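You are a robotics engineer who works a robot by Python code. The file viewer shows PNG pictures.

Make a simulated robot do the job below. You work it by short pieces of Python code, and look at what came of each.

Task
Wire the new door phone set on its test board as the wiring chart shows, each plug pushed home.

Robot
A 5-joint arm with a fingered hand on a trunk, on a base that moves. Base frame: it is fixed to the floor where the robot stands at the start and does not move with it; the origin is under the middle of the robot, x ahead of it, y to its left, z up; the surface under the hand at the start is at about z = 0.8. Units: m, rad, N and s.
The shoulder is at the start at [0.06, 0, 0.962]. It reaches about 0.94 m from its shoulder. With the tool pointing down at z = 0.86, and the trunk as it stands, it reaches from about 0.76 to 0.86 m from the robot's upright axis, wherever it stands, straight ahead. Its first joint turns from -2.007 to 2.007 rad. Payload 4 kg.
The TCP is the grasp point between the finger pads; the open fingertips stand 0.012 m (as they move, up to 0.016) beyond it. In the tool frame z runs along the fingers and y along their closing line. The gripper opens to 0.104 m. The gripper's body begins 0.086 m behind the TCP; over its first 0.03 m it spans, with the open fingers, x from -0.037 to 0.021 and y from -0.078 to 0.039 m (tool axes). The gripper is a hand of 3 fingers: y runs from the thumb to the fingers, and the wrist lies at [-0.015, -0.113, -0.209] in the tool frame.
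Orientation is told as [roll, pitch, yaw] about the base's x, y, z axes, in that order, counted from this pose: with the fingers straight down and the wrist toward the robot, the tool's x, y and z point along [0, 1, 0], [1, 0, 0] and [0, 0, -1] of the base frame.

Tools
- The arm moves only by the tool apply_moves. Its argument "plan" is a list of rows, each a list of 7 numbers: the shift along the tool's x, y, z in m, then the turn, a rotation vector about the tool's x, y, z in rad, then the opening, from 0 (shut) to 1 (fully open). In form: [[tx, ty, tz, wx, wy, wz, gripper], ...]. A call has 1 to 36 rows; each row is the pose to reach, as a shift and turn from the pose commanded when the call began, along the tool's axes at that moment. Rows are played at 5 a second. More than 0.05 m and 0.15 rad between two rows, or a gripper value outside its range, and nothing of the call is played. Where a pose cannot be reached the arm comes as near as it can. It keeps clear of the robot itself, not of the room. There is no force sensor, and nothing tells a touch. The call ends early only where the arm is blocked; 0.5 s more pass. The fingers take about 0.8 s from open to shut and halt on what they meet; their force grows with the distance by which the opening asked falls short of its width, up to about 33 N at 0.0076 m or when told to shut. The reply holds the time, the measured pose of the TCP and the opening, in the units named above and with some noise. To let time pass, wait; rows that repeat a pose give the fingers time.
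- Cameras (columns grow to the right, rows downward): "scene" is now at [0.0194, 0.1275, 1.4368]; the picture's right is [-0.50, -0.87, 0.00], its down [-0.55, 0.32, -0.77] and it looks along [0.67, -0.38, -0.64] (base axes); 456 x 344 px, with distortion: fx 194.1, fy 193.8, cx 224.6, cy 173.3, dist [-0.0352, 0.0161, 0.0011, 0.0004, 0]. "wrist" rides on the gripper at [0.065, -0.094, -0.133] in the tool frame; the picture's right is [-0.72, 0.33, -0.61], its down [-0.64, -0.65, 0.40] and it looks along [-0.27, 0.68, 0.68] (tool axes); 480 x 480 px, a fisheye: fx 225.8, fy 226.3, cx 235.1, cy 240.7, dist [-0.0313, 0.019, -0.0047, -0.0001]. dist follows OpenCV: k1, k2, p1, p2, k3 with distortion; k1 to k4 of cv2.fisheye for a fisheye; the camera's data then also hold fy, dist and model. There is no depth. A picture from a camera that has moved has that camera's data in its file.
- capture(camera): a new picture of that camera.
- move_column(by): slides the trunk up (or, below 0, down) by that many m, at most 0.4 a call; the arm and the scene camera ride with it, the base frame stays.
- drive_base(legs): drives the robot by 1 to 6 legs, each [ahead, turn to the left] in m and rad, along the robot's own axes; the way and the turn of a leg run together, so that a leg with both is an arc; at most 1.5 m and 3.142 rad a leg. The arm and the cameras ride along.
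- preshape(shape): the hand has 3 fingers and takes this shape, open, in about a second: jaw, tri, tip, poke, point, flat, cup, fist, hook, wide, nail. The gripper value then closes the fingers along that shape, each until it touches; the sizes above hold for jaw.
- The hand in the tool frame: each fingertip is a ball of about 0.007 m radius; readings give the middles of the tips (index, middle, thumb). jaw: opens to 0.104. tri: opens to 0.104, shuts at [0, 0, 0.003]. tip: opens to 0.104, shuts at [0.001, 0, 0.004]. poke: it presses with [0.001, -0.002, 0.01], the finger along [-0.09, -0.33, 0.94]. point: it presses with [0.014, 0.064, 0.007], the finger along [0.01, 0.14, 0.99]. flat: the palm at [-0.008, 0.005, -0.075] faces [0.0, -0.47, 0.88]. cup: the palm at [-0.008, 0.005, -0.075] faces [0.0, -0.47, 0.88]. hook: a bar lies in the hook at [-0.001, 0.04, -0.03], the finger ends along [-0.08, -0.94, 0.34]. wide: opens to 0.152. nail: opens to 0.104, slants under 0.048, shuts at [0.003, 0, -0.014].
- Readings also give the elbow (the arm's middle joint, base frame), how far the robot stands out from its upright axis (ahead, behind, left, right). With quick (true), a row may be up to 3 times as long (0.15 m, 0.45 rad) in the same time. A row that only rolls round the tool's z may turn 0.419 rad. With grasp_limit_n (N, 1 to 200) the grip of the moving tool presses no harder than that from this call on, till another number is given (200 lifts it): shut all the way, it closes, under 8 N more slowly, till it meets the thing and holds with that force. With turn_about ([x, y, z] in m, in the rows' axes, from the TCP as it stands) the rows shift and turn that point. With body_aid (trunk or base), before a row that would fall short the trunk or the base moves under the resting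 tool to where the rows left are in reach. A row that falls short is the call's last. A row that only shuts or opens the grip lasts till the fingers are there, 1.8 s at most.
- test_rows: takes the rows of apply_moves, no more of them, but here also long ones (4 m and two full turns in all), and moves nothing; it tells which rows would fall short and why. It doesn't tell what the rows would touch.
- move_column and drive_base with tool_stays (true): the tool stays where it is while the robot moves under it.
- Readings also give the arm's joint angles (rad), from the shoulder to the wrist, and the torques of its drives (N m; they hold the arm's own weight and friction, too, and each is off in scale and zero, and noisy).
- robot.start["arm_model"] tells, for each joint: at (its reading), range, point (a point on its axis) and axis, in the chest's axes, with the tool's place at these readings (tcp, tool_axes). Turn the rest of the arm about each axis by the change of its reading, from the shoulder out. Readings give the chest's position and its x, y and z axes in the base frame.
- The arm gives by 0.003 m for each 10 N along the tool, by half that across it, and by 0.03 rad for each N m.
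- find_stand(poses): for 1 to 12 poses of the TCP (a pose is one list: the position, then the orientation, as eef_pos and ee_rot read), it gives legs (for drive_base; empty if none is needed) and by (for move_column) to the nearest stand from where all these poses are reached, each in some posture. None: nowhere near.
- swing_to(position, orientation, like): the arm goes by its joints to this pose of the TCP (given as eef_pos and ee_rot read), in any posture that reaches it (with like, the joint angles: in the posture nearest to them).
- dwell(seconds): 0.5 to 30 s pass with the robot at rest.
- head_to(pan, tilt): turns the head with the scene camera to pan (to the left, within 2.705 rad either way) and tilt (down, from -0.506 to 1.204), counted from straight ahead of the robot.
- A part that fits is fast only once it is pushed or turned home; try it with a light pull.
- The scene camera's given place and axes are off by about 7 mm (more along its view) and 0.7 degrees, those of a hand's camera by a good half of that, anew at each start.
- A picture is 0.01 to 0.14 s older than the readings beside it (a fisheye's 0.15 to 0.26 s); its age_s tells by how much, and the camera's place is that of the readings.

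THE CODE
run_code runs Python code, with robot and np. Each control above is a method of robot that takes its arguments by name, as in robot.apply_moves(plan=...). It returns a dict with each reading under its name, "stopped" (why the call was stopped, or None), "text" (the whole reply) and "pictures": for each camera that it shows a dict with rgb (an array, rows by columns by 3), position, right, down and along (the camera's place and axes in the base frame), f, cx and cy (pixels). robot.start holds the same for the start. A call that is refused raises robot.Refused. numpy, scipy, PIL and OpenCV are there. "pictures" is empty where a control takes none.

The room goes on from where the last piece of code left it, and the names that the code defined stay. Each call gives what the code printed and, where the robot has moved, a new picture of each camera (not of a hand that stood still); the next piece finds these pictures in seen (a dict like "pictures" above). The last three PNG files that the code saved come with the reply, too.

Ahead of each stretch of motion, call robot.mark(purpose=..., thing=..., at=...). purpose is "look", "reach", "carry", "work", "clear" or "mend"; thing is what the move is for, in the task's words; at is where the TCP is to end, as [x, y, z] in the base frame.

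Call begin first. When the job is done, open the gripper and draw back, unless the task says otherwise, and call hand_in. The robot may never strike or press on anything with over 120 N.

Request:
begin()

```text
The code runs in /workdir/runs/start0.
t: 0.0
eef_pos: [0.5636, 0.0191, 1.0201]
ee_rot: [0.005, -0.002, 0.002]
width: 0.1036
shape: jaw
fingertips: [[0.0066, 0.058, 0.0029], [-0.0116, 0.0588, 0.0038], [-0.0001, -0.0588, 0.0015]]
joint angles: [-0.007, 0.012, 0.0, 1.868, 0.0, 0.616, 0.005]
joint torques: [-0.32, -6.24, 0.22, -12.0, 0.11, -0.7, 0.12]
elbow: [0.1001, -0.0013, 1.3015]
trunk travel left (down, up): [-0.475, 0.515]
robot x, y, heading: [0.0009, 0.0004, 0.001]
stands out: [0.64, 0.286, 0.326, 0.326]
chest position: [-0.0009, -0.0003, 0.9618]
chest axes: [[1.0, 0.0, 0.0], [0.0, 1.0, -0.0001], [0.0, 0.0001, 1.0]]
head pan, tilt: [-0.52, 0.693]
at 0 s; pictures: scene, wrist
```

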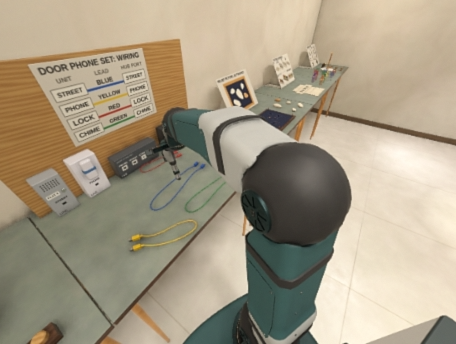

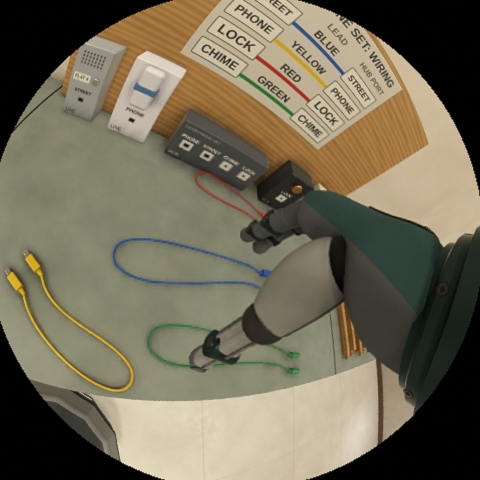

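```python
import numpy as np, cv2, json
from PIL import Image
s=robot.start
for k,v in s.items():
    if k not in('pictures','text'): print(k,v)
for c,p in s['pictures'].items():
    print(c,{k:(v if k!='rgb' else v.shape) for k,v in p.items()})
def big(p,name,box=None,sc=3):
    im=Image.fromarray(p['rgb'])
    if box: im=im.crop(box)
    im=im.resize((im.width*sc,im.height*sc),Image.BICUBIC); im.save(name)
big(s['pictures']['scene'],'a.png',sc=3)
big(s['pictures']['wrist'],'b.png',sc=3)
```

```text
stopped None
t 0.0
eef_pos [0.5636, 0.0191, 1.0201]
ee_rot [0.005, -0.002, 0.002]
width 0.1036
shape jaw
fingertips [[0.0066, 0.058, 0.0029], [-0.0116, 0.0588, 0.0038], [-0.0001, -0.0588, 0.0015]]
joint angles [-0.007, 0.012, 0.0, 1.868, 0.0, 0.616, 0.005]
joint torques [-0.32, -6.24, 0.22, -12.0, 0.11, -0.7, 0.12]
elbow [0.1001, -0.0013, 1.3015]
trunk travel left (down, up) [-0.475, 0.515]
robot x, y, heading [0.0009, 0.0004, 0.001]
stands out [0.64, 0.286, 0.326, 0.326]
chest position [-0.0009, -0.0003, 0.9618]
chest axes [[1.0, 0.0, 0.0], [0.0, 1.0, -0.0001], [0.0, 0.0001, 1.0]]
head pan, tilt [-0.52, 0.693]
arm_model {'at': [-0.00733, 0.01187, 0.0, 1.8682, 0.0, 0.61593, 0.00593], 'range': [[-1.95477, 1.95477], [-0.31416, 2.70526], [0.0, 0.0], [0.03491, 2.56563], [0.0, 0.0], [-2.00713, 2.00713], [-3.00197, 3.00197]], 'point': [[0.06, -0.0001, -0.0999], [0.06, -0.0001, 0.0001], [0.0612, -0.0001, 0.1019], [0.1014, 0.0002, 0.339], [0.2208, 0.0011, 0.34], [0.4505, 0.0027, 0.2667], [0.4927, 0.0031, 0.2108]], 'axis': [[0.0, 0.0001, -1.0], [-0.0073, 1.0, 0.0001], [0.0, 0.0, 0.0], [-0.0073, 1.0, 0.0001], [0.0, 0.0, 0.0], [-0.0073, 1.0, 0.0001], [0.6018, 0.0044, -0.7986]], 'slides': [False, False, False, False, False, False, False], 'tcp': [0.564, 0.0189, 0.0575], 'tool_axes': [[-0.0025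, 1.0, 0.0037], [1.0, 0.0025, 0.0], [0.0, 0.0037, -1.0]]}
scene {'position': array([0.0194, 0.1275, 1.4368]), 'right': array([-4.966e-01, -8.680e-01,  1.000e-04]), 'down': array([-0.5546,  0.3173, -0.7692]), 'along': array([ 0.6676, -0.3821, -0.639 ]), 'f': 194.1, 'cx': 224.6, 'cy': 173.3, 'fy': 193.8, 'dist': array([-0.0352,  0.0161,  0.0011,  0.0004,  0.    ]), 'model': 'radial', 'age_s': 0.028, 'rgb': (344, 456, 3)}
wrist {'position': array([0.4694, 0.0837, 1.152 ]), 'right': array([ 0.3296, -0.72  ,  0.6108]), 'down': array([-0.6514, -0.6417, -0.4049]), 'along': array([ 0.6834, -0.2645, -0.6805]), 'f': 225.8, 'cx': 235.1, 'cy': 240.7, 'fy': 226.3, 'dist': array([-0.0313,  0.019 , -0.0047, -0.0001]), 'model': 'fisheye', 'age_s': 0.21, 'rgb': (480, 480, 3)}
at 0 s; pictures: a.png, b.png
```

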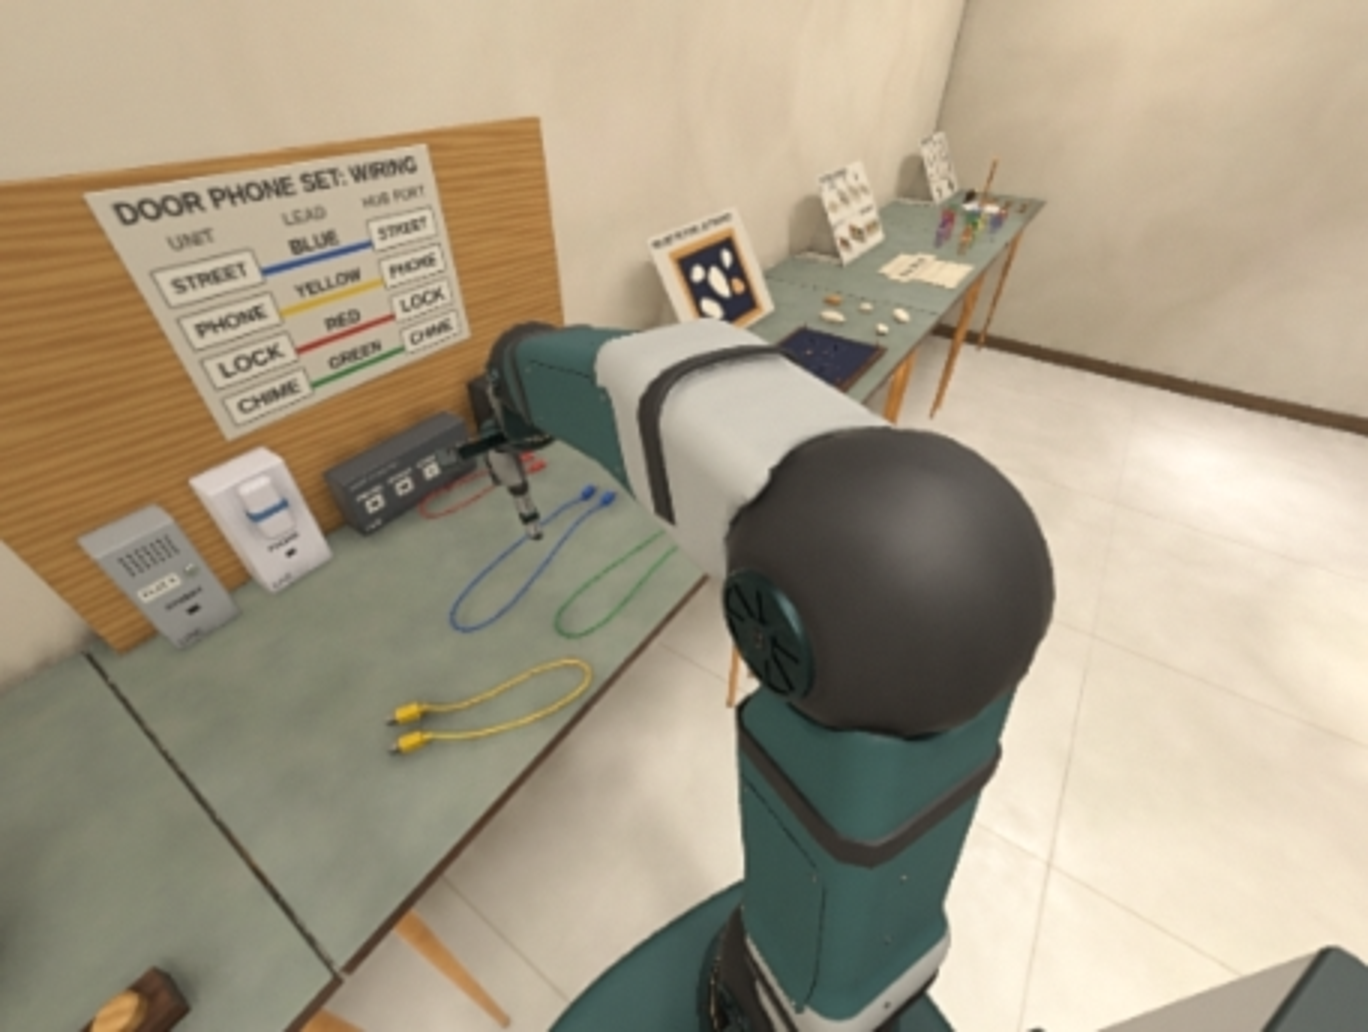

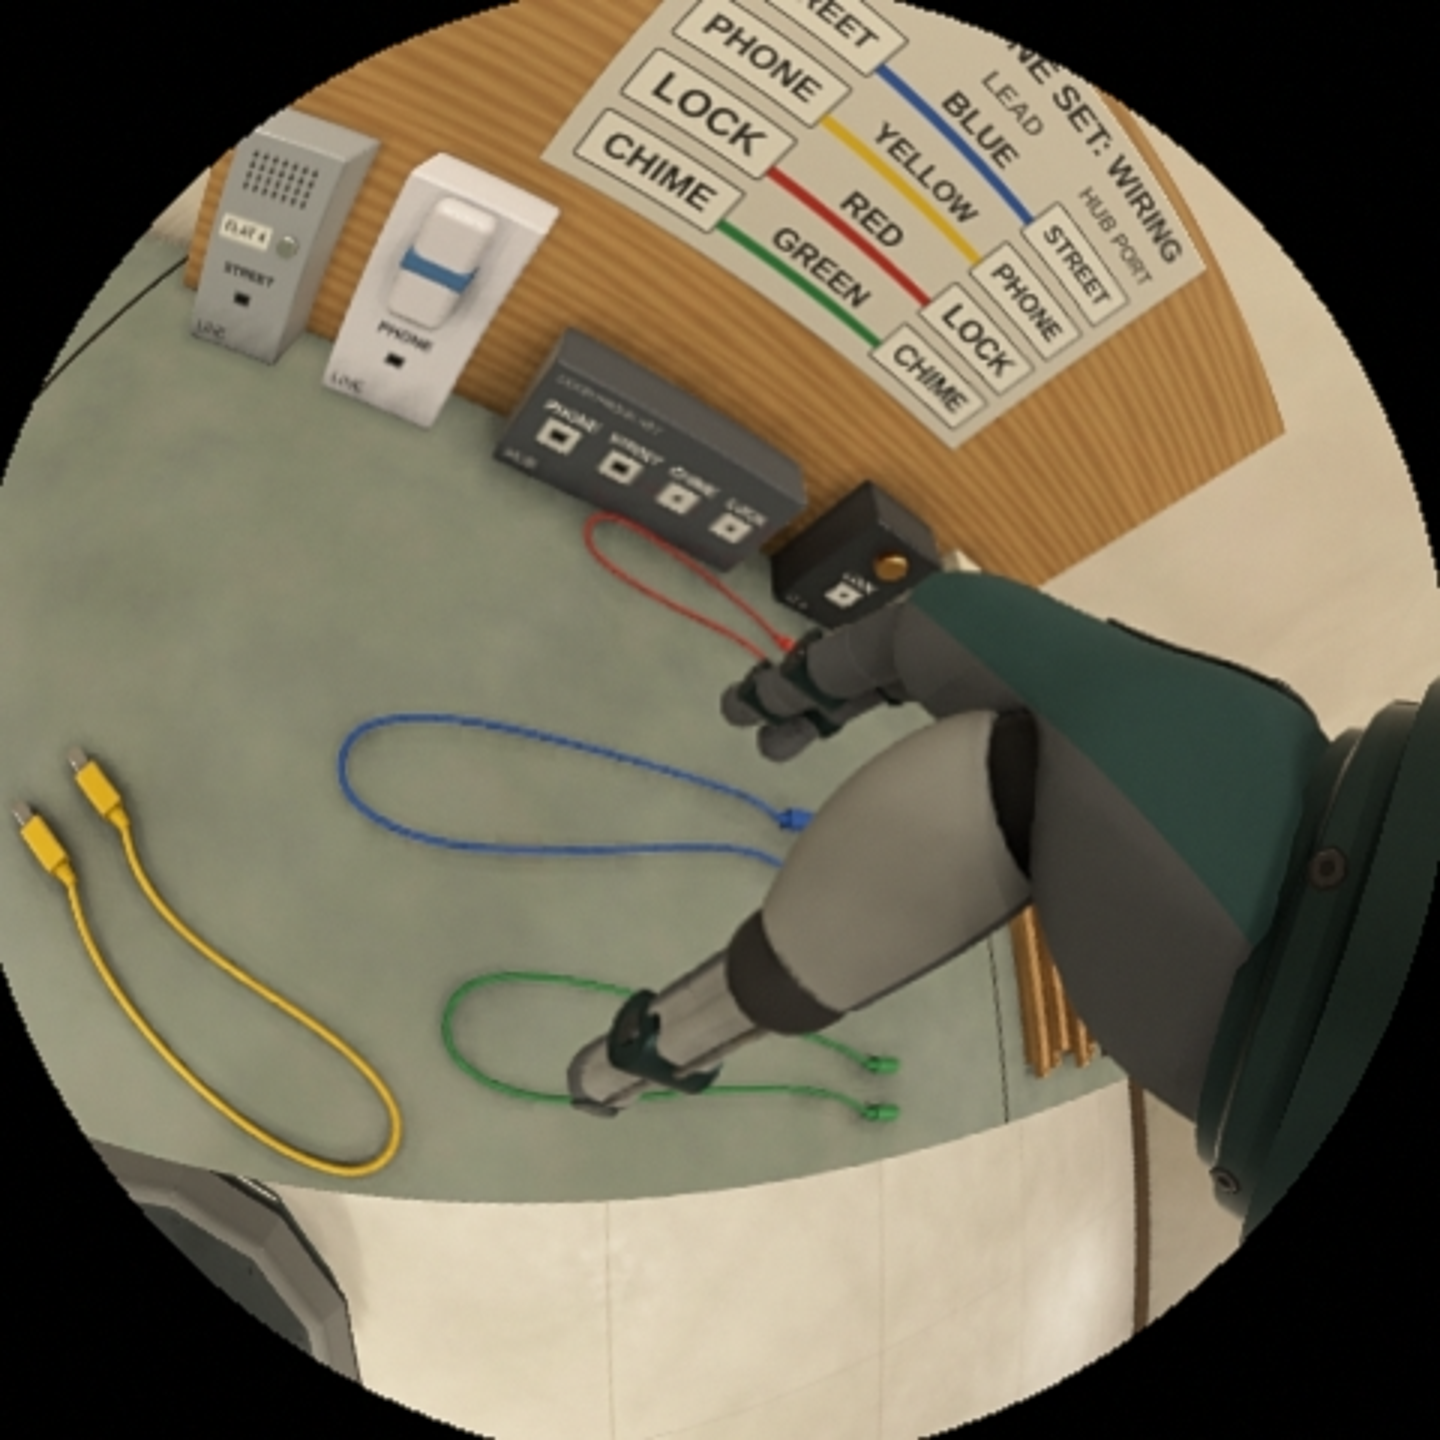

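```python
from scipy.spatial.transform import Rotation as Rot
from scipy.optimize import least_squares
def camR(p): return np.array([p['right'],p['down'],p['along']],float)
def proj(p,X):
    X=np.atleast_2d(np.asarray(X,float)); c=(X-p['position'])@camR(p).T
    d=p['dist']
    if p['model']=='fisheye':
        r=np.hypot(c[:,0],c[:,1]); th=np.arctan2(r,c[:,2])
        td=th*(1+d[0]*th**2+d[1]*th**4+d[2]*th**6+d[3]*th**8)
        s=td/np.maximum(r,1e-12)
        return np.c_[p['f']*c[:,0]*s+p['cx'],p['fy']*c[:,1]*s+p['cy']]
    z=np.maximum(c[:,2],1e-4); x=c[:,0]/z;y=c[:,1]/z;r2=x*x+y*y
    k=1+d[0]*r2+d[1]*r2**2+d[4]*r2**3
    xd=x*k+2*d[2]*x*y+d[3]*(r2+2*x*x); yd=y*k+d[2]*(r2+2*y*y)+2*d[3]*x*y
    return np.c_[p['f']*xd+p['cx'],p['fy']*yd+p['cy']]
def ray(p,uv):
    uv=np.atleast_2d(np.asarray(uv,float)); d=p['dist']
    xd=(uv[:,0]-p['cx'])/p['f']; yd=(uv[:,1]-p['cy'])/p['fy']
    if p['model']=='fisheye':
        td=np.hypot(xd,yd); th=td.copy()
        for i in range(20): th=td/(1+d[0]*th**2+d[1]*th**4+d[2]*th**6+d[3]*th**8)
        s=np.sin(th)/np.maximum(td,1e-12); c=np.c_[xd*s,yd*s,np.cos(th)]
    else:
        x=xd.copy();y=yd.copy()
        for i in range(30):
            r2=x*x+y*y;k=1+d[0]*r2+d[1]*r2**2+d[4]*r2**3
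            x,y=(xd-2*d[2]*x*y-d[3]*(r2+2*x*x))/k,(yd-d[2]*(r2+2*y*y)-2*d[3]*x*y)/k
        c=np.c_[x,y,np.ones_like(x)]; c/=np.linalg.norm(c,axis=1)[:,None]
    return c@camR(p)
def onplane(p,uv,z=0.8,n=None,P0=None):
    r=ray(p,uv)
    if n is None: n=np.array([0,0,1.]);P0=np.array([0,0,z])
    t=((np.asarray(P0)-p['position'])@n)/(r@n)
    return p['position']+r*t[:,None]
def tri(obs):
    A=np.zeros((3,3));b=np.zeros(3)
    for p,uv in obs:
        r=ray(p,uv)[0];M=np.eye(3)-np.outer(r,r);A+=M;b+=M@p['position']
    X=np.linalg.solve(A,b)
    return X,[np.round(proj(p,X)[0]-uv,1) for p,uv in obs]
def grab(cam,n=6):
    ps=[robot.capture(camera=cam)['pictures'][cam] for i in range(n)]
    p=dict(ps[-1]); p['rgb']=np.mean([q['rgb'].astype(np.float32) for q in ps],0)
    for k in('position','right','down','along'): p[k]=np.mean([q[k] for q in ps],0)
    return p
def save(a,name): Image.fromarray(np.clip(a,0,255).astype(np.uint8)).save(name)
def crop(p,box,sc=8,name=None,grid=10,pts=None,gain=1):
    x0,y0,x1,y1=box
    a=np.asarray(p['rgb'],np.float32)*gain
    W=int((x1-x0)*sc);H=int((y1-y0)*sc)
    mx,my=np.meshgrid(x0+np.arange(W)/sc,y0+np.arange(H)/sc)
    im=cv2.remap(a,mx.astype(np.float32),my.astype(np.float32),cv2.INTER_CUBIC)
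    im=np.ascontiguousarray(np.clip(im,0,255).astype(np.uint8))
    if grid:
        for x in range(int(np.ceil(x0/grid))*grid,int(x1),grid):
            X=int((x-x0)*sc);cv2.line(im,(X,0),(X,8),(255,0,255),1);cv2.putText(im,str(x),(X+2,20),0,0.4,(255,0,255),1)
        for y in range(int(np.ceil(y0/grid))*grid,int(y1),grid):
            Y=int((y-y0)*sc);cv2.line(im,(0,Y),(8,Y),(255,0,255),1);cv2.putText(im,str(y),(10,Y+4),0,0.4,(255,0,255),1)
    if pts is not None:
        for u,v in pts: cv2.drawMarker(im,(int(round((u-x0)*sc)),int(round((v-y0)*sc))),(0,255,255),cv2.MARKER_CROSS,9,1)
    if name: save(im,name)
    return im
def ortho(p,O,ex,ey,w,h,res=0.001):
    # image right=ex, image down=ey, centre O
    W=int(round(w/res));H=int(round(h/res))
    a,b=np.meshgrid((np.arange(W)-W/2)*res,(np.arange(H)-H/2)*res)
    X=np.asarray(O)+a.reshape(-1,1)*np.asarray(ex)+b.reshape(-1,1)*np.asarray(ey)
    uv=proj(p,X).astype(np.float32)
    im=cv2.remap(np.asarray(p['rgb'],np.float32),uv[:,0].reshape(H,W),uv[:,1].reshape(H,W),cv2.INTER_CUBIC)
    return np.ascontiguousarray(np.clip(im,0,255).astype(np.uint8))
W0=grab('wrist',8);S0=grab('scene',8)
print(W0['position'],S0['position'])
crop(W0,(50,20,330,220),5,'a.png',20)
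crop(S0,(20,110,230,260),7,'b.png',20)
save(np.hstack([ortho(p,[0.65,0,0.8],[0,-1,0],[-1,0,0],1.0,0.7,0.0012) for p in(W0,S0)]),'c.png')
```

```text
[0.4694 0.0837 1.152 ] [0.0194 0.1275 1.4368]
at 0 s; pictures: a.png, b.png, c.png
```

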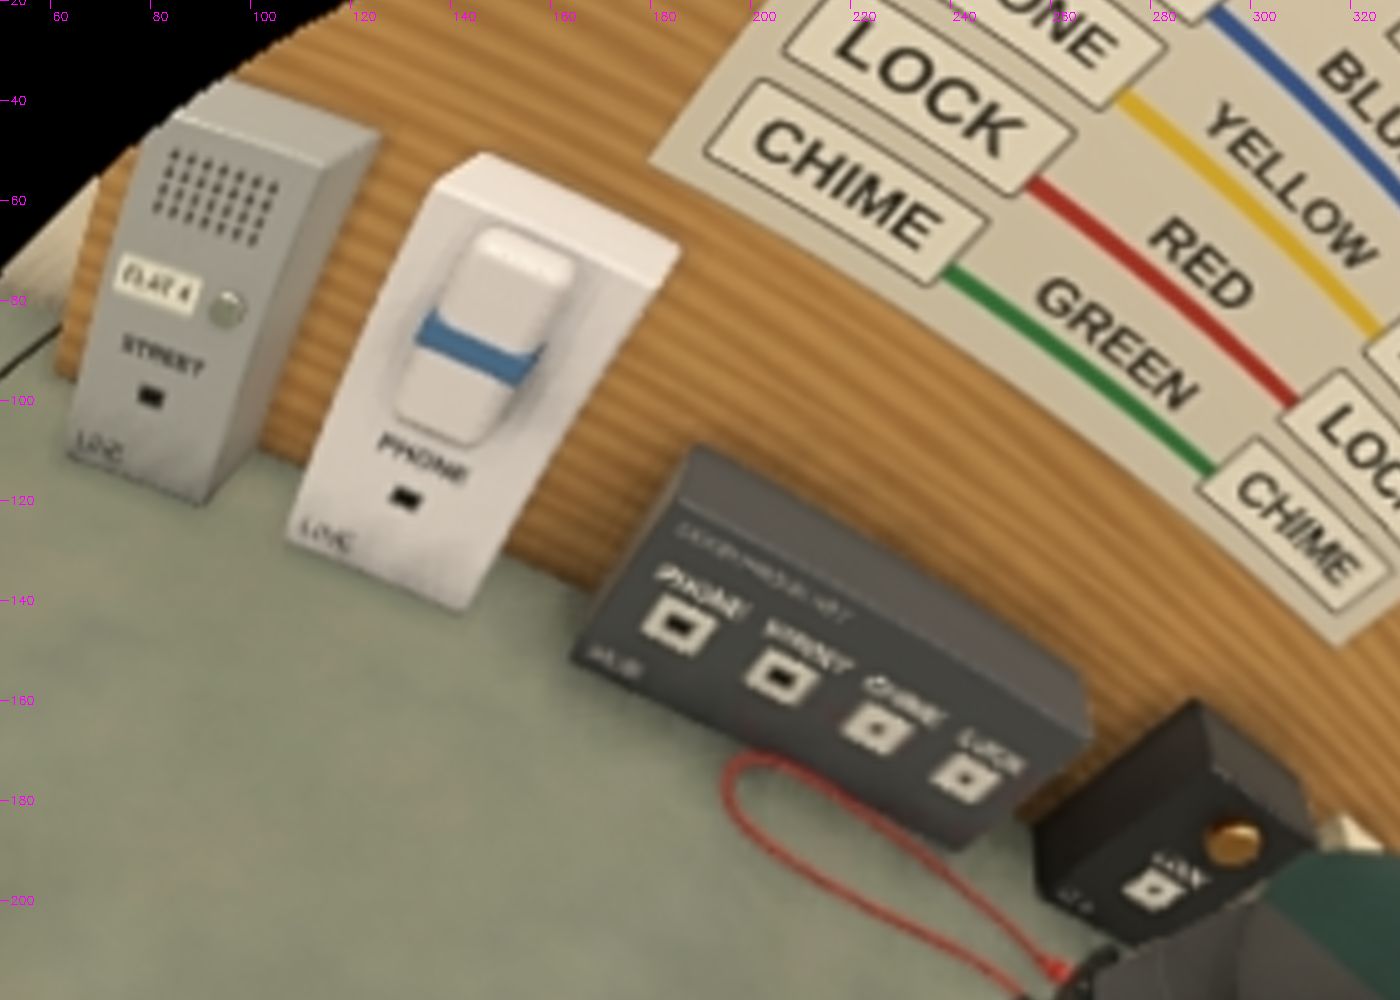

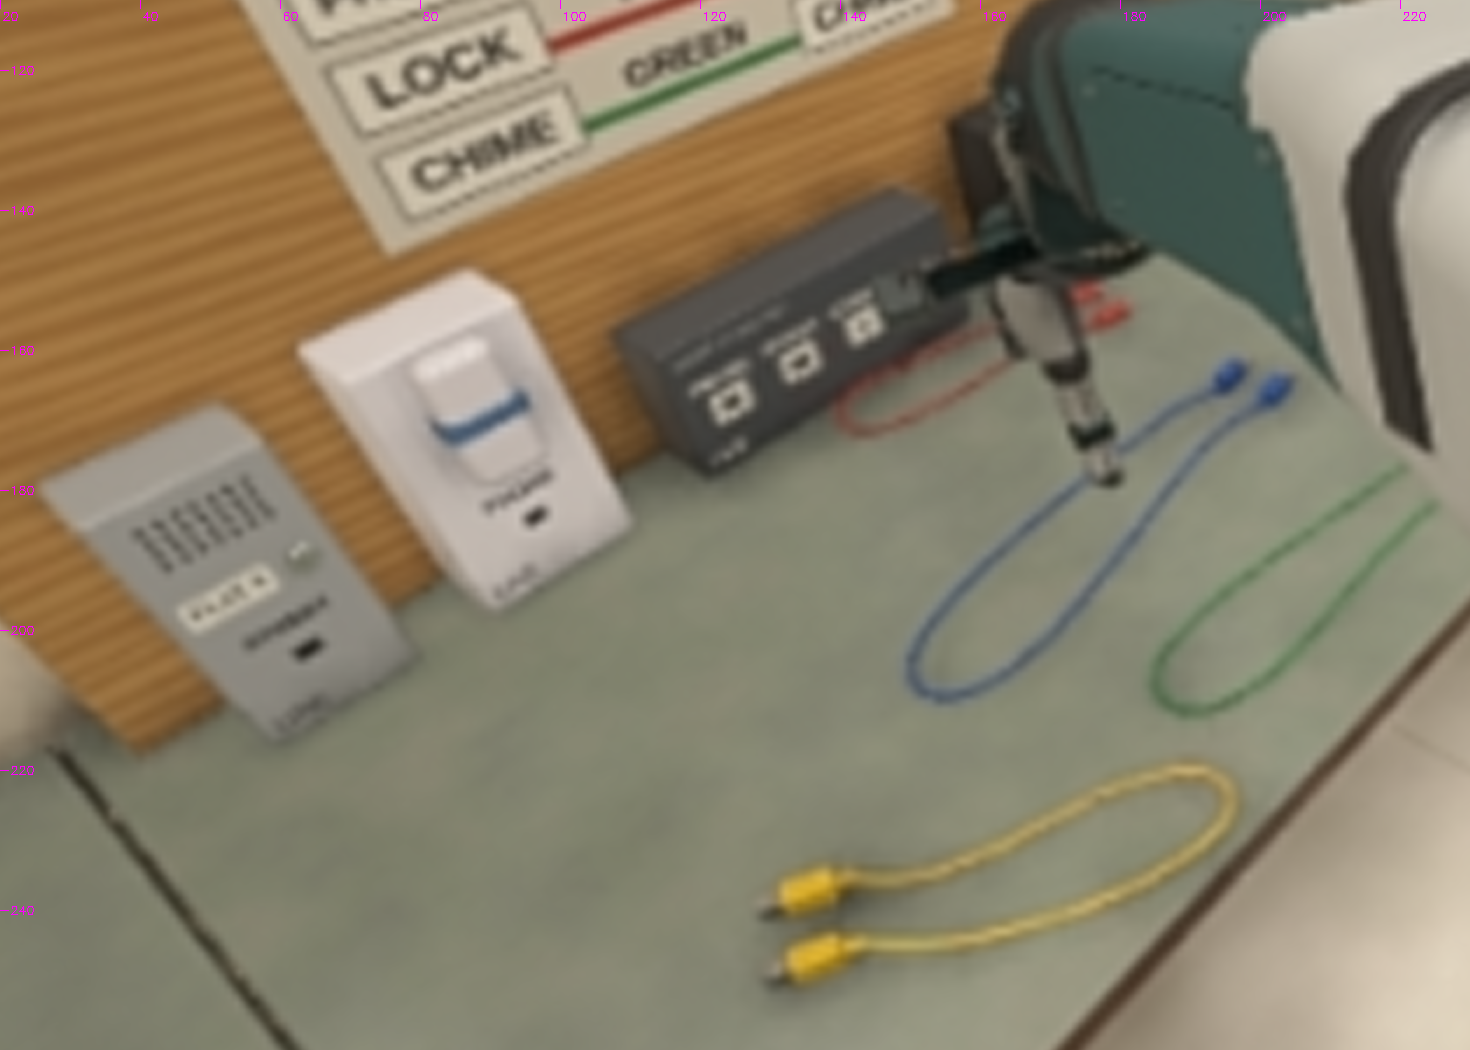

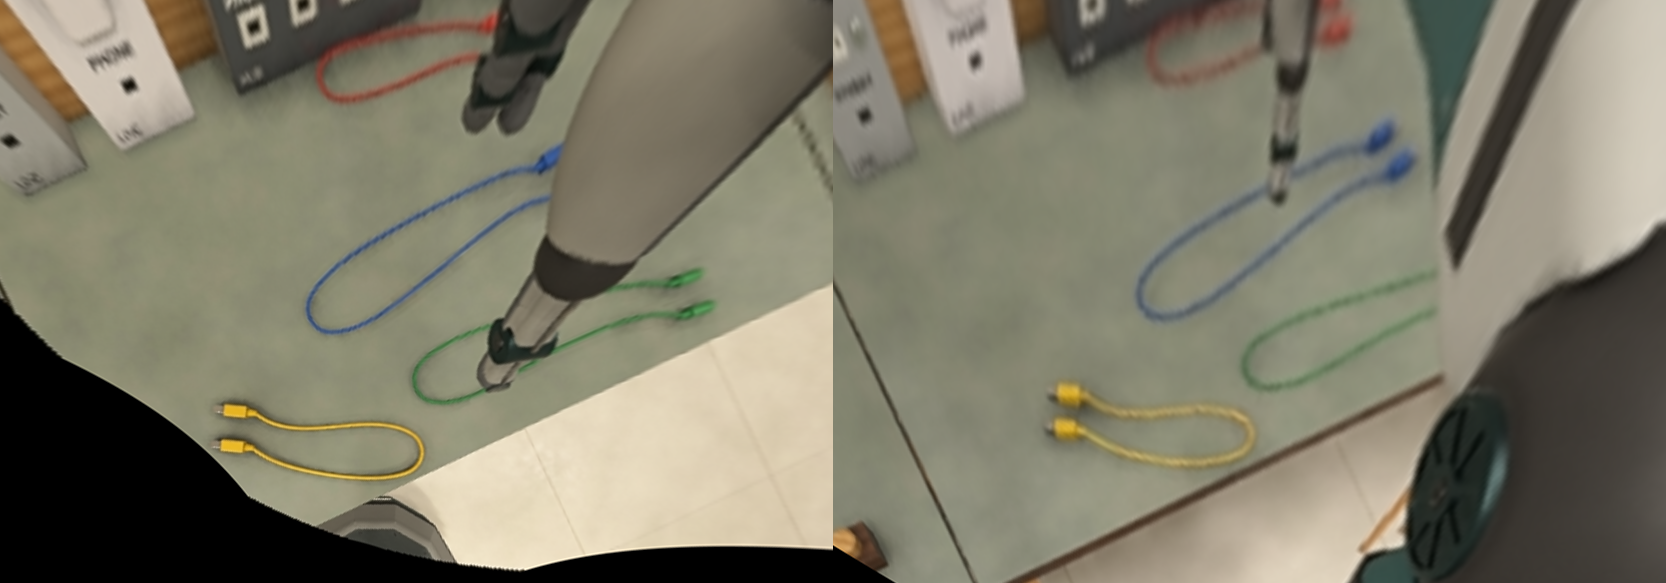

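```python
C={'street':((80.2,99.4),(64.1,202.9)),'phone':((131.2,119.6),(96.6,183.9)),'hP':((185.8,145.0),(124.4,167.6)),'hS':((206.4,155.6),(134.1,161.7)),'hC':((225.4,165.8),(143.4,156.6)),
'stBL':((63,111),(60,216.4)),'stBR':((90.6,121),(80,203.6)),'phBL':((107.2,128),(91,197.1)),'phBR':((143,142.4),(110.3,185)),'hubBL':((164,152),(121.1,178.3)),
'phTLf':((137,57),(69,164.6)),'phTRf':((180.6,78),(93.7,152.5)),'phTLb':((146.5,50.5),(62.7,159.8)),'phTRb':((186,69.5),(87,148.3)),'hubTLf':((186,119.5),(114,162.5)),'hubTLb':((189,108.5),(107.3,157.3)),'chartBL':((179.6,52),(76,146.5))}
for k,(a,b) in C.items():
    X,e=tri([(W0,np.array(a)),(S0,np.array(b))]);print(k,X.round(4),e)
crop(W0,(0,235,60,310),14,'a.png',10)
crop(W0,(250,330,320,390),14,'b.png',10)
crop(W0,(160,110,330,220),8,'c.png',10)
```

```text
street [0.7802 0.4299 0.8548] [array([ 0.8, -1.8]), array([0.8, 0.9])]
phone [0.8389 0.3088 0.8548] [array([ 1., -2.]), array([0.8, 0.9])]
hP [0.9043 0.1826 0.8519] [array([ 1. , -2.3]), array([0.8, 1. ])]
hS [0.9261 0.1312 0.8543] [array([ 1. , -2.7]), array([1. , 1.1])]
hC [0.8851 0.0824 0.8945] [array([ 0.6, -3.1]), array([1.2, 0.9])]
stBL [0.7599 0.4619 0.8119] [array([ 0.7, -1.9]), array([0.9, 0.8])]
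stBR [0.7944 0.3901 0.8134] [array([ 0.8, -2.3]), array([1. , 0.9])]
phBL [0.8117 0.3467 0.8148] [array([ 0.8, -2.4]), array([1. , 0.9])]
phBR [0.8573 0.2642 0.812 ] [array([ 0.7, -2.5]), array([1. , 0.9])]
hubBL [0.8744 0.2112 0.8178] [array([ 0.6, -2.7]), array([1.1, 0.9])]
phTLf [0.8272 0.3574 0.9885] [array([ 1.6, -1.4]), array([0.3, 1. ])]
phTRf [0.8814 0.2719 0.9834] [array([ 2.1, -1.4]), array([0.2, 1.2])]
phTLb [0.8778 0.3813 0.9892] [array([ 1.2, -1. ]), array([0.2, 0.8])]
phTRb [0.9312 0.296  0.9858] [array([ 1.6, -1. ]), array([0.1, 1. ])]
hubTLf [0.9054 0.2172 0.8991] [array([ 0.5, -0.6]), array([0.2, 0.4])]
hubTLb [0.9499 0.24   0.9057] [array([ 1.6, -1.4]), array([0.3, 1.1])]
chartBL [0.9104 0.3246 1.0164] [array([ 1.3, -0.7]), array([0. , 0.8])]
at 0 s; pictures: a.png, b.png, c.png
```

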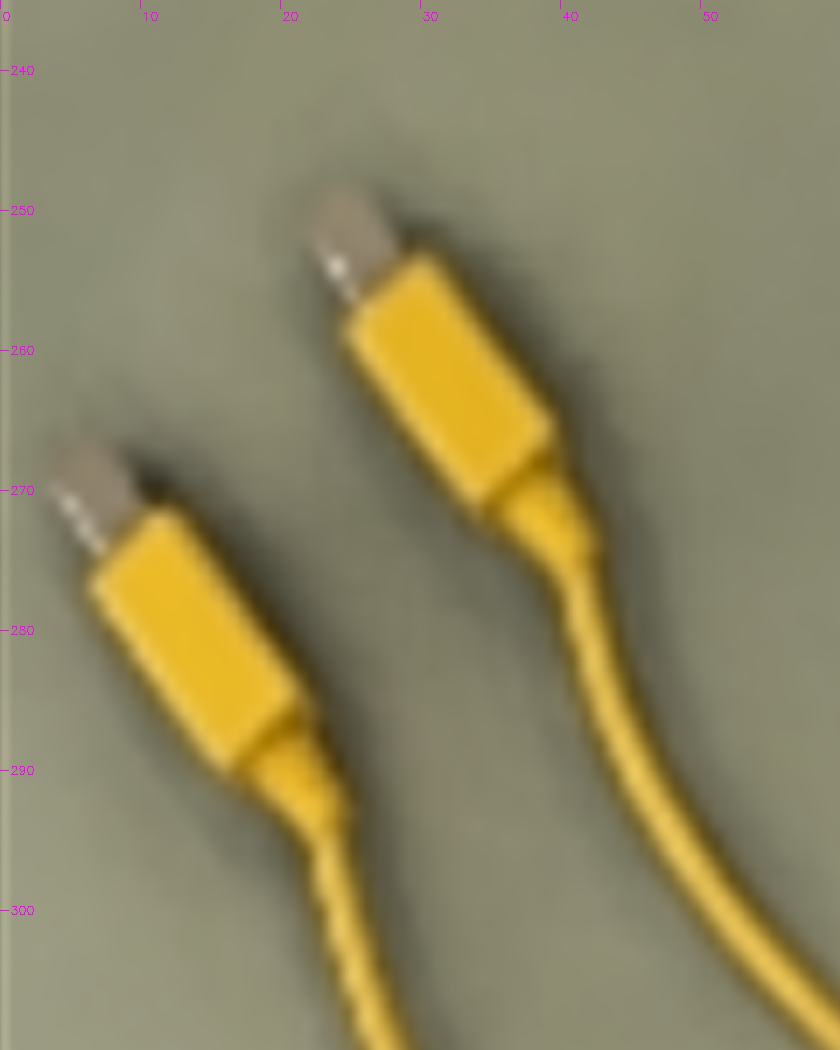

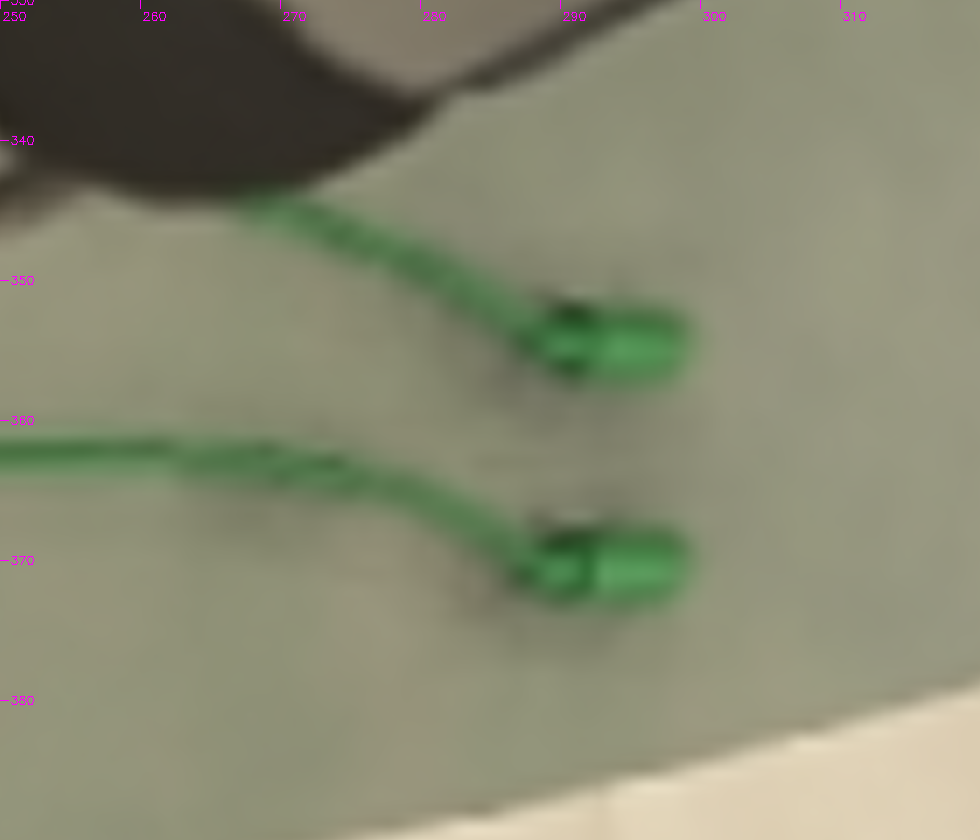

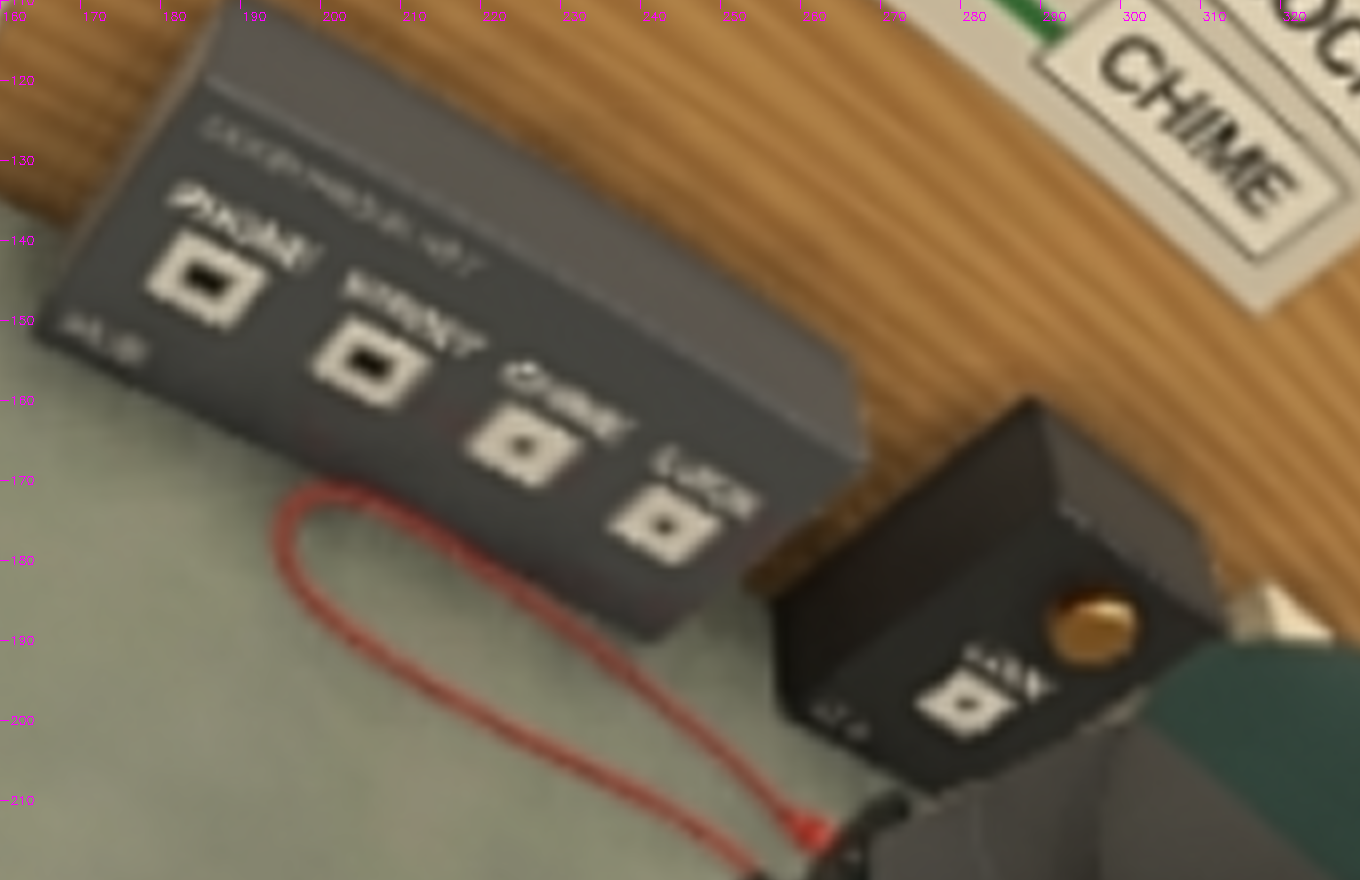

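```python
import time
robot.mark(purpose='look',thing='bench legs and floor in front of the test board',at=[0.564,0.019,1.02])
r=robot.head_to(pan=0.75,tilt=1.1); print(r['text'])
S1=grab('scene',6); crop(S1,(0,0,456,344),3,'a.png',20)
print({k:v for k,v in S1.items() if k!='rgb'})
```

```text
t: 1.9
eef_pos: [0.5636, 0.0191, 1.0201]
ee_rot: [0.005, -0.002, 0.002]
width: 0.1036
shape: jaw
fingertips: [[0.0066, 0.058, 0.0029], [-0.0116, 0.0588, 0.0038], [-0.0001, -0.0588, 0.0015]]
joint angles: [-0.007, 0.012, 0.0, 1.868, 0.0, 0.616, 0.005]
joint torques: [-0.59, -5.82, 0.16, -11.78, 0.13, -0.72, 0.17]
elbow: [0.1001, -0.0013, 1.3015]
trunk travel left (down, up): [-0.475, 0.515]
robot x, y, heading: [0.0009, 0.0004, 0.001]
stands out: [0.64, 0.286, 0.326, 0.326]
chest position: [-0.0009, -0.0003, 0.9618]
chest axes: [[1.0, 0.0, 0.0], [0.0, 1.0, -0.0001], [0.0, 0.0001, 1.0]]
head pan, tilt: [0.75, 1.101]
{'position': array([-0.0112,  0.2186,  1.4041]), 'right': array([ 0.6826, -0.7308,  0.    ]), 'down': array([-0.6515, -0.6086, -0.453 ]), 'along': array([ 0.3311,  0.3092, -0.8915]), 'f': 194.1, 'cx': 224.6, 'cy': 173.3, 'fy': 193.8, 'dist': array([-0.0352,  0.0161,  0.0011,  0.0004,  0.    ]), 'model': 'radial', 'age_s': 0.048}
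at 2 s; pictures: scene, wrist, a.png
```

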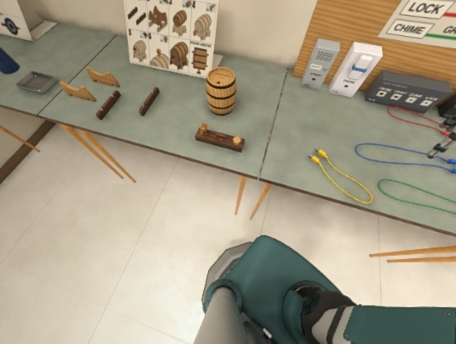

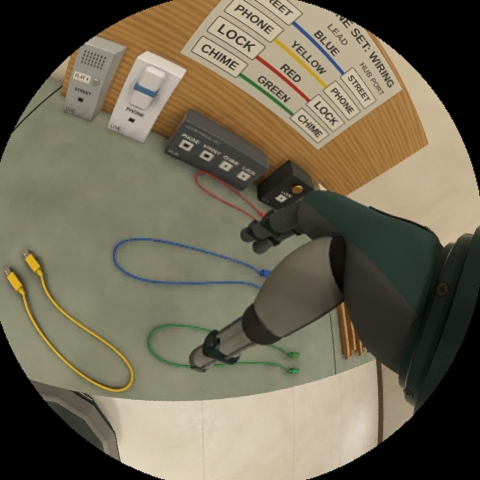

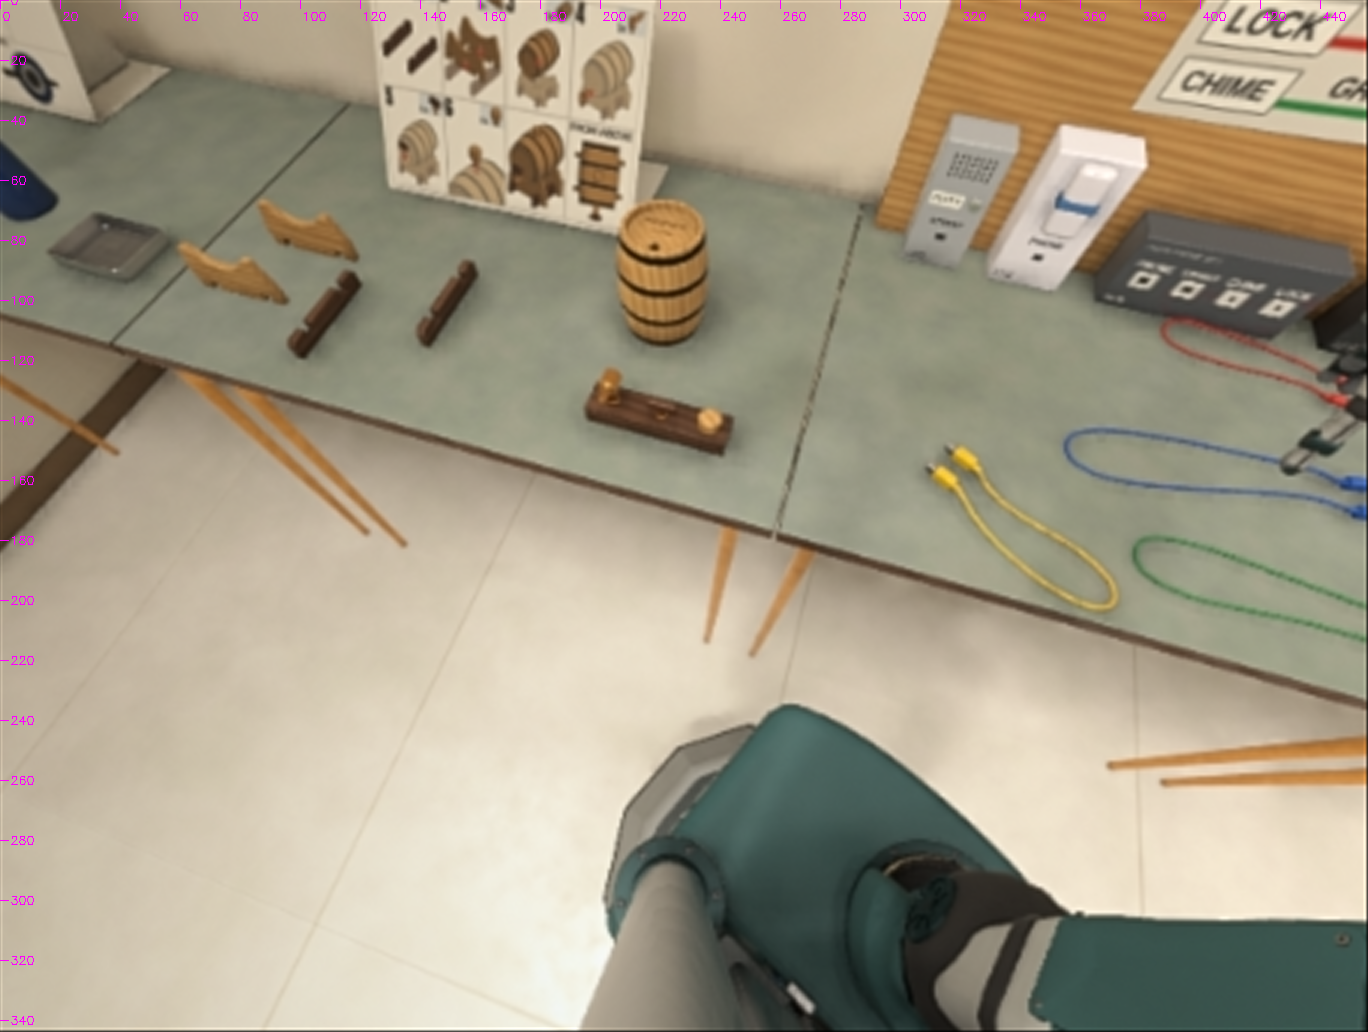

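```python
f=lambda x,y:(x/3,y/3)
print('feet',onplane(S1,[f(706,642),f(751,656),f(1108,766),f(1161,783),f(368,533),f(406,545)],0).round(3))
print('edge',onplane(S1,[f(0,313),f(110,343),f(500,450),f(775,535),f(1100,627),f(1365,700)],0.80).round(3))
print('joint',onplane(S1,[f(775,535),f(862,205)],0.80).round(3))
for z in(0.1,0.2,0.3): 
    P=onplane(S1,[f(752,724),f(678,746),f(625,808),f(604,897)],z);print('base',z,P.round(3)[:,:2].tolist(),np.hypot(P[:,0],P[:,1]).round(3))
for z in(0.75,0.8,0.85): print('plate',z,onplane(S1,[f(790,705),f(900,765),f(1020,880),f(680,825),f(610,915),f(668,880)],z).round(3)[:,:2].tolist())
print('S0 plate',onplane(S0,[f(552,1030),f(640,935),f(740,882),f(945,1020)],0.8).round(3))
print('W0 base',onplane(W0,[f(92,1137),f(215,1170),f(290,1205),f(345,1300),f(360,1385)],0.25).round(3))
save(ortho(S1,[0.3,0.4,0.8],[0,-1,0],[-1,0,0],2.0,1.6,0.002),'a.png')
```

```text
feet [[ 0.319  0.419  0.   ]
 [ 0.367  0.316  0.   ]
 [ 0.724 -0.435  0.   ]
 [ 0.771 -0.538  0.   ]
 [-0.082  1.282  0.   ]
 [-0.032  1.176  0.   ]]
edge [[-0.208  1.376  0.8  ]
 [-0.125  1.203  0.8  ]
 [ 0.137  0.653  0.8  ]
 [ 0.278  0.33   0.8  ]
 [ 0.432  0.004  0.8  ]
 [ 0.544 -0.226  0.8  ]]
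joint [[0.278 0.33  0.8  ]
 [0.846 0.598 0.8  ]]
base 0.1 [[0.229, 0.214], [0.089, 0.3], [-0.071, 0.297], [-0.207, 0.218]] [0.313 0.312 0.306 0.301]
base 0.2 [[0.211, 0.214], [0.081, 0.293], [-0.067, 0.291], [-0.192, 0.218]] [0.301 0.304 0.299 0.29 ]
base 0.3 [[0.192, 0.215], [0.073, 0.287], [-0.062, 0.285], [-0.177, 0.218]] [0.288 0.296 0.292 0.281]
plate 0.75 [[0.153, 0.199], [0.183, 0.076], [0.174, -0.067], [-0.015, 0.207], [-0.116, 0.203], [-0.058, 0.183]]
plate 0.8 [[0.14, 0.2], [0.168, 0.087], [0.16, -0.046], [-0.014, 0.208], [-0.108, 0.205], [-0.054, 0.186]]
plate 0.85 [[0.128, 0.202], [0.153, 0.098], [0.146, -0.024], [-0.014, 0.209], [-0.1, 0.206], [-0.05, 0.189]]
S0 plate [[ 0.154  0.169  0.8  ]
 [ 0.177  0.073  0.8  ]
 [ 0.168 -0.033  0.8  ]
 [-0.006 -0.123  0.8  ]]
W0 base [[ 0.215  0.175  0.25 ]
 [ 0.283  0.028  0.25 ]
 [ 0.299 -0.071  0.25 ]
 [ 0.212 -0.186  0.25 ]
 [ 0.096 -0.254  0.25 ]]
at 2 s; pictures: a.png
```

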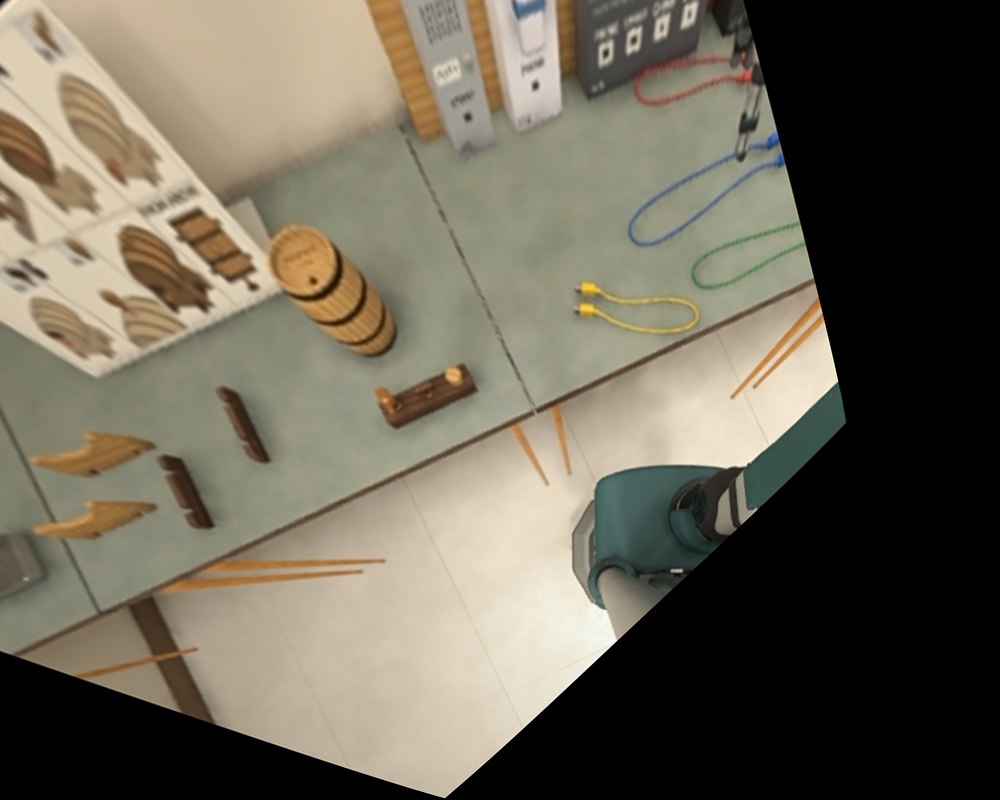

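```python
robot.mark(purpose='reach',thing='blue lead plug',at=[0.83,-0.16,0.81])
r=robot.preshape(shape='tip'); print(r['text'])
W1=grab('wrist',6); crop(W1,(120,120,420,420),4,'a.png',20)
crop(S1,(190,220,290,330),8,'b.png',10)
```

```text
t: 2.8
eef_pos: [0.5636, 0.019, 1.0201]
ee_rot: [0.005, -0.002, 0.002]
width: 0.0982
shape: tip
fingertips: [[0.0, 0.0578, 0.002], [-0.0093, -0.0034, -0.0455], [-0.0001, -0.0588, 0.0015]]
joint angles: [-0.007, 0.012, 0.0, 1.868, 0.0, 0.616, 0.005]
joint torques: [-1.02, -6.09, 0.31, -11.78, 0.08, -0.73, 0.12]
elbow: [0.1001, -0.0013, 1.3015]
trunk travel left (down, up): [-0.475, 0.515]
robot x, y, heading: [0.0009, 0.0004, 0.001]
stands out: [0.631, 0.286, 0.326, 0.326]
chest position: [-0.0009, -0.0003, 0.9618]
chest axes: [[1.0, 0.0, 0.0], [0.0, 1.0, -0.0001], [0.0, 0.0001, 1.0]]
head pan, tilt: [0.752, 1.101]
at 4 s; pictures: scene, wrist, a.png, b.png
```

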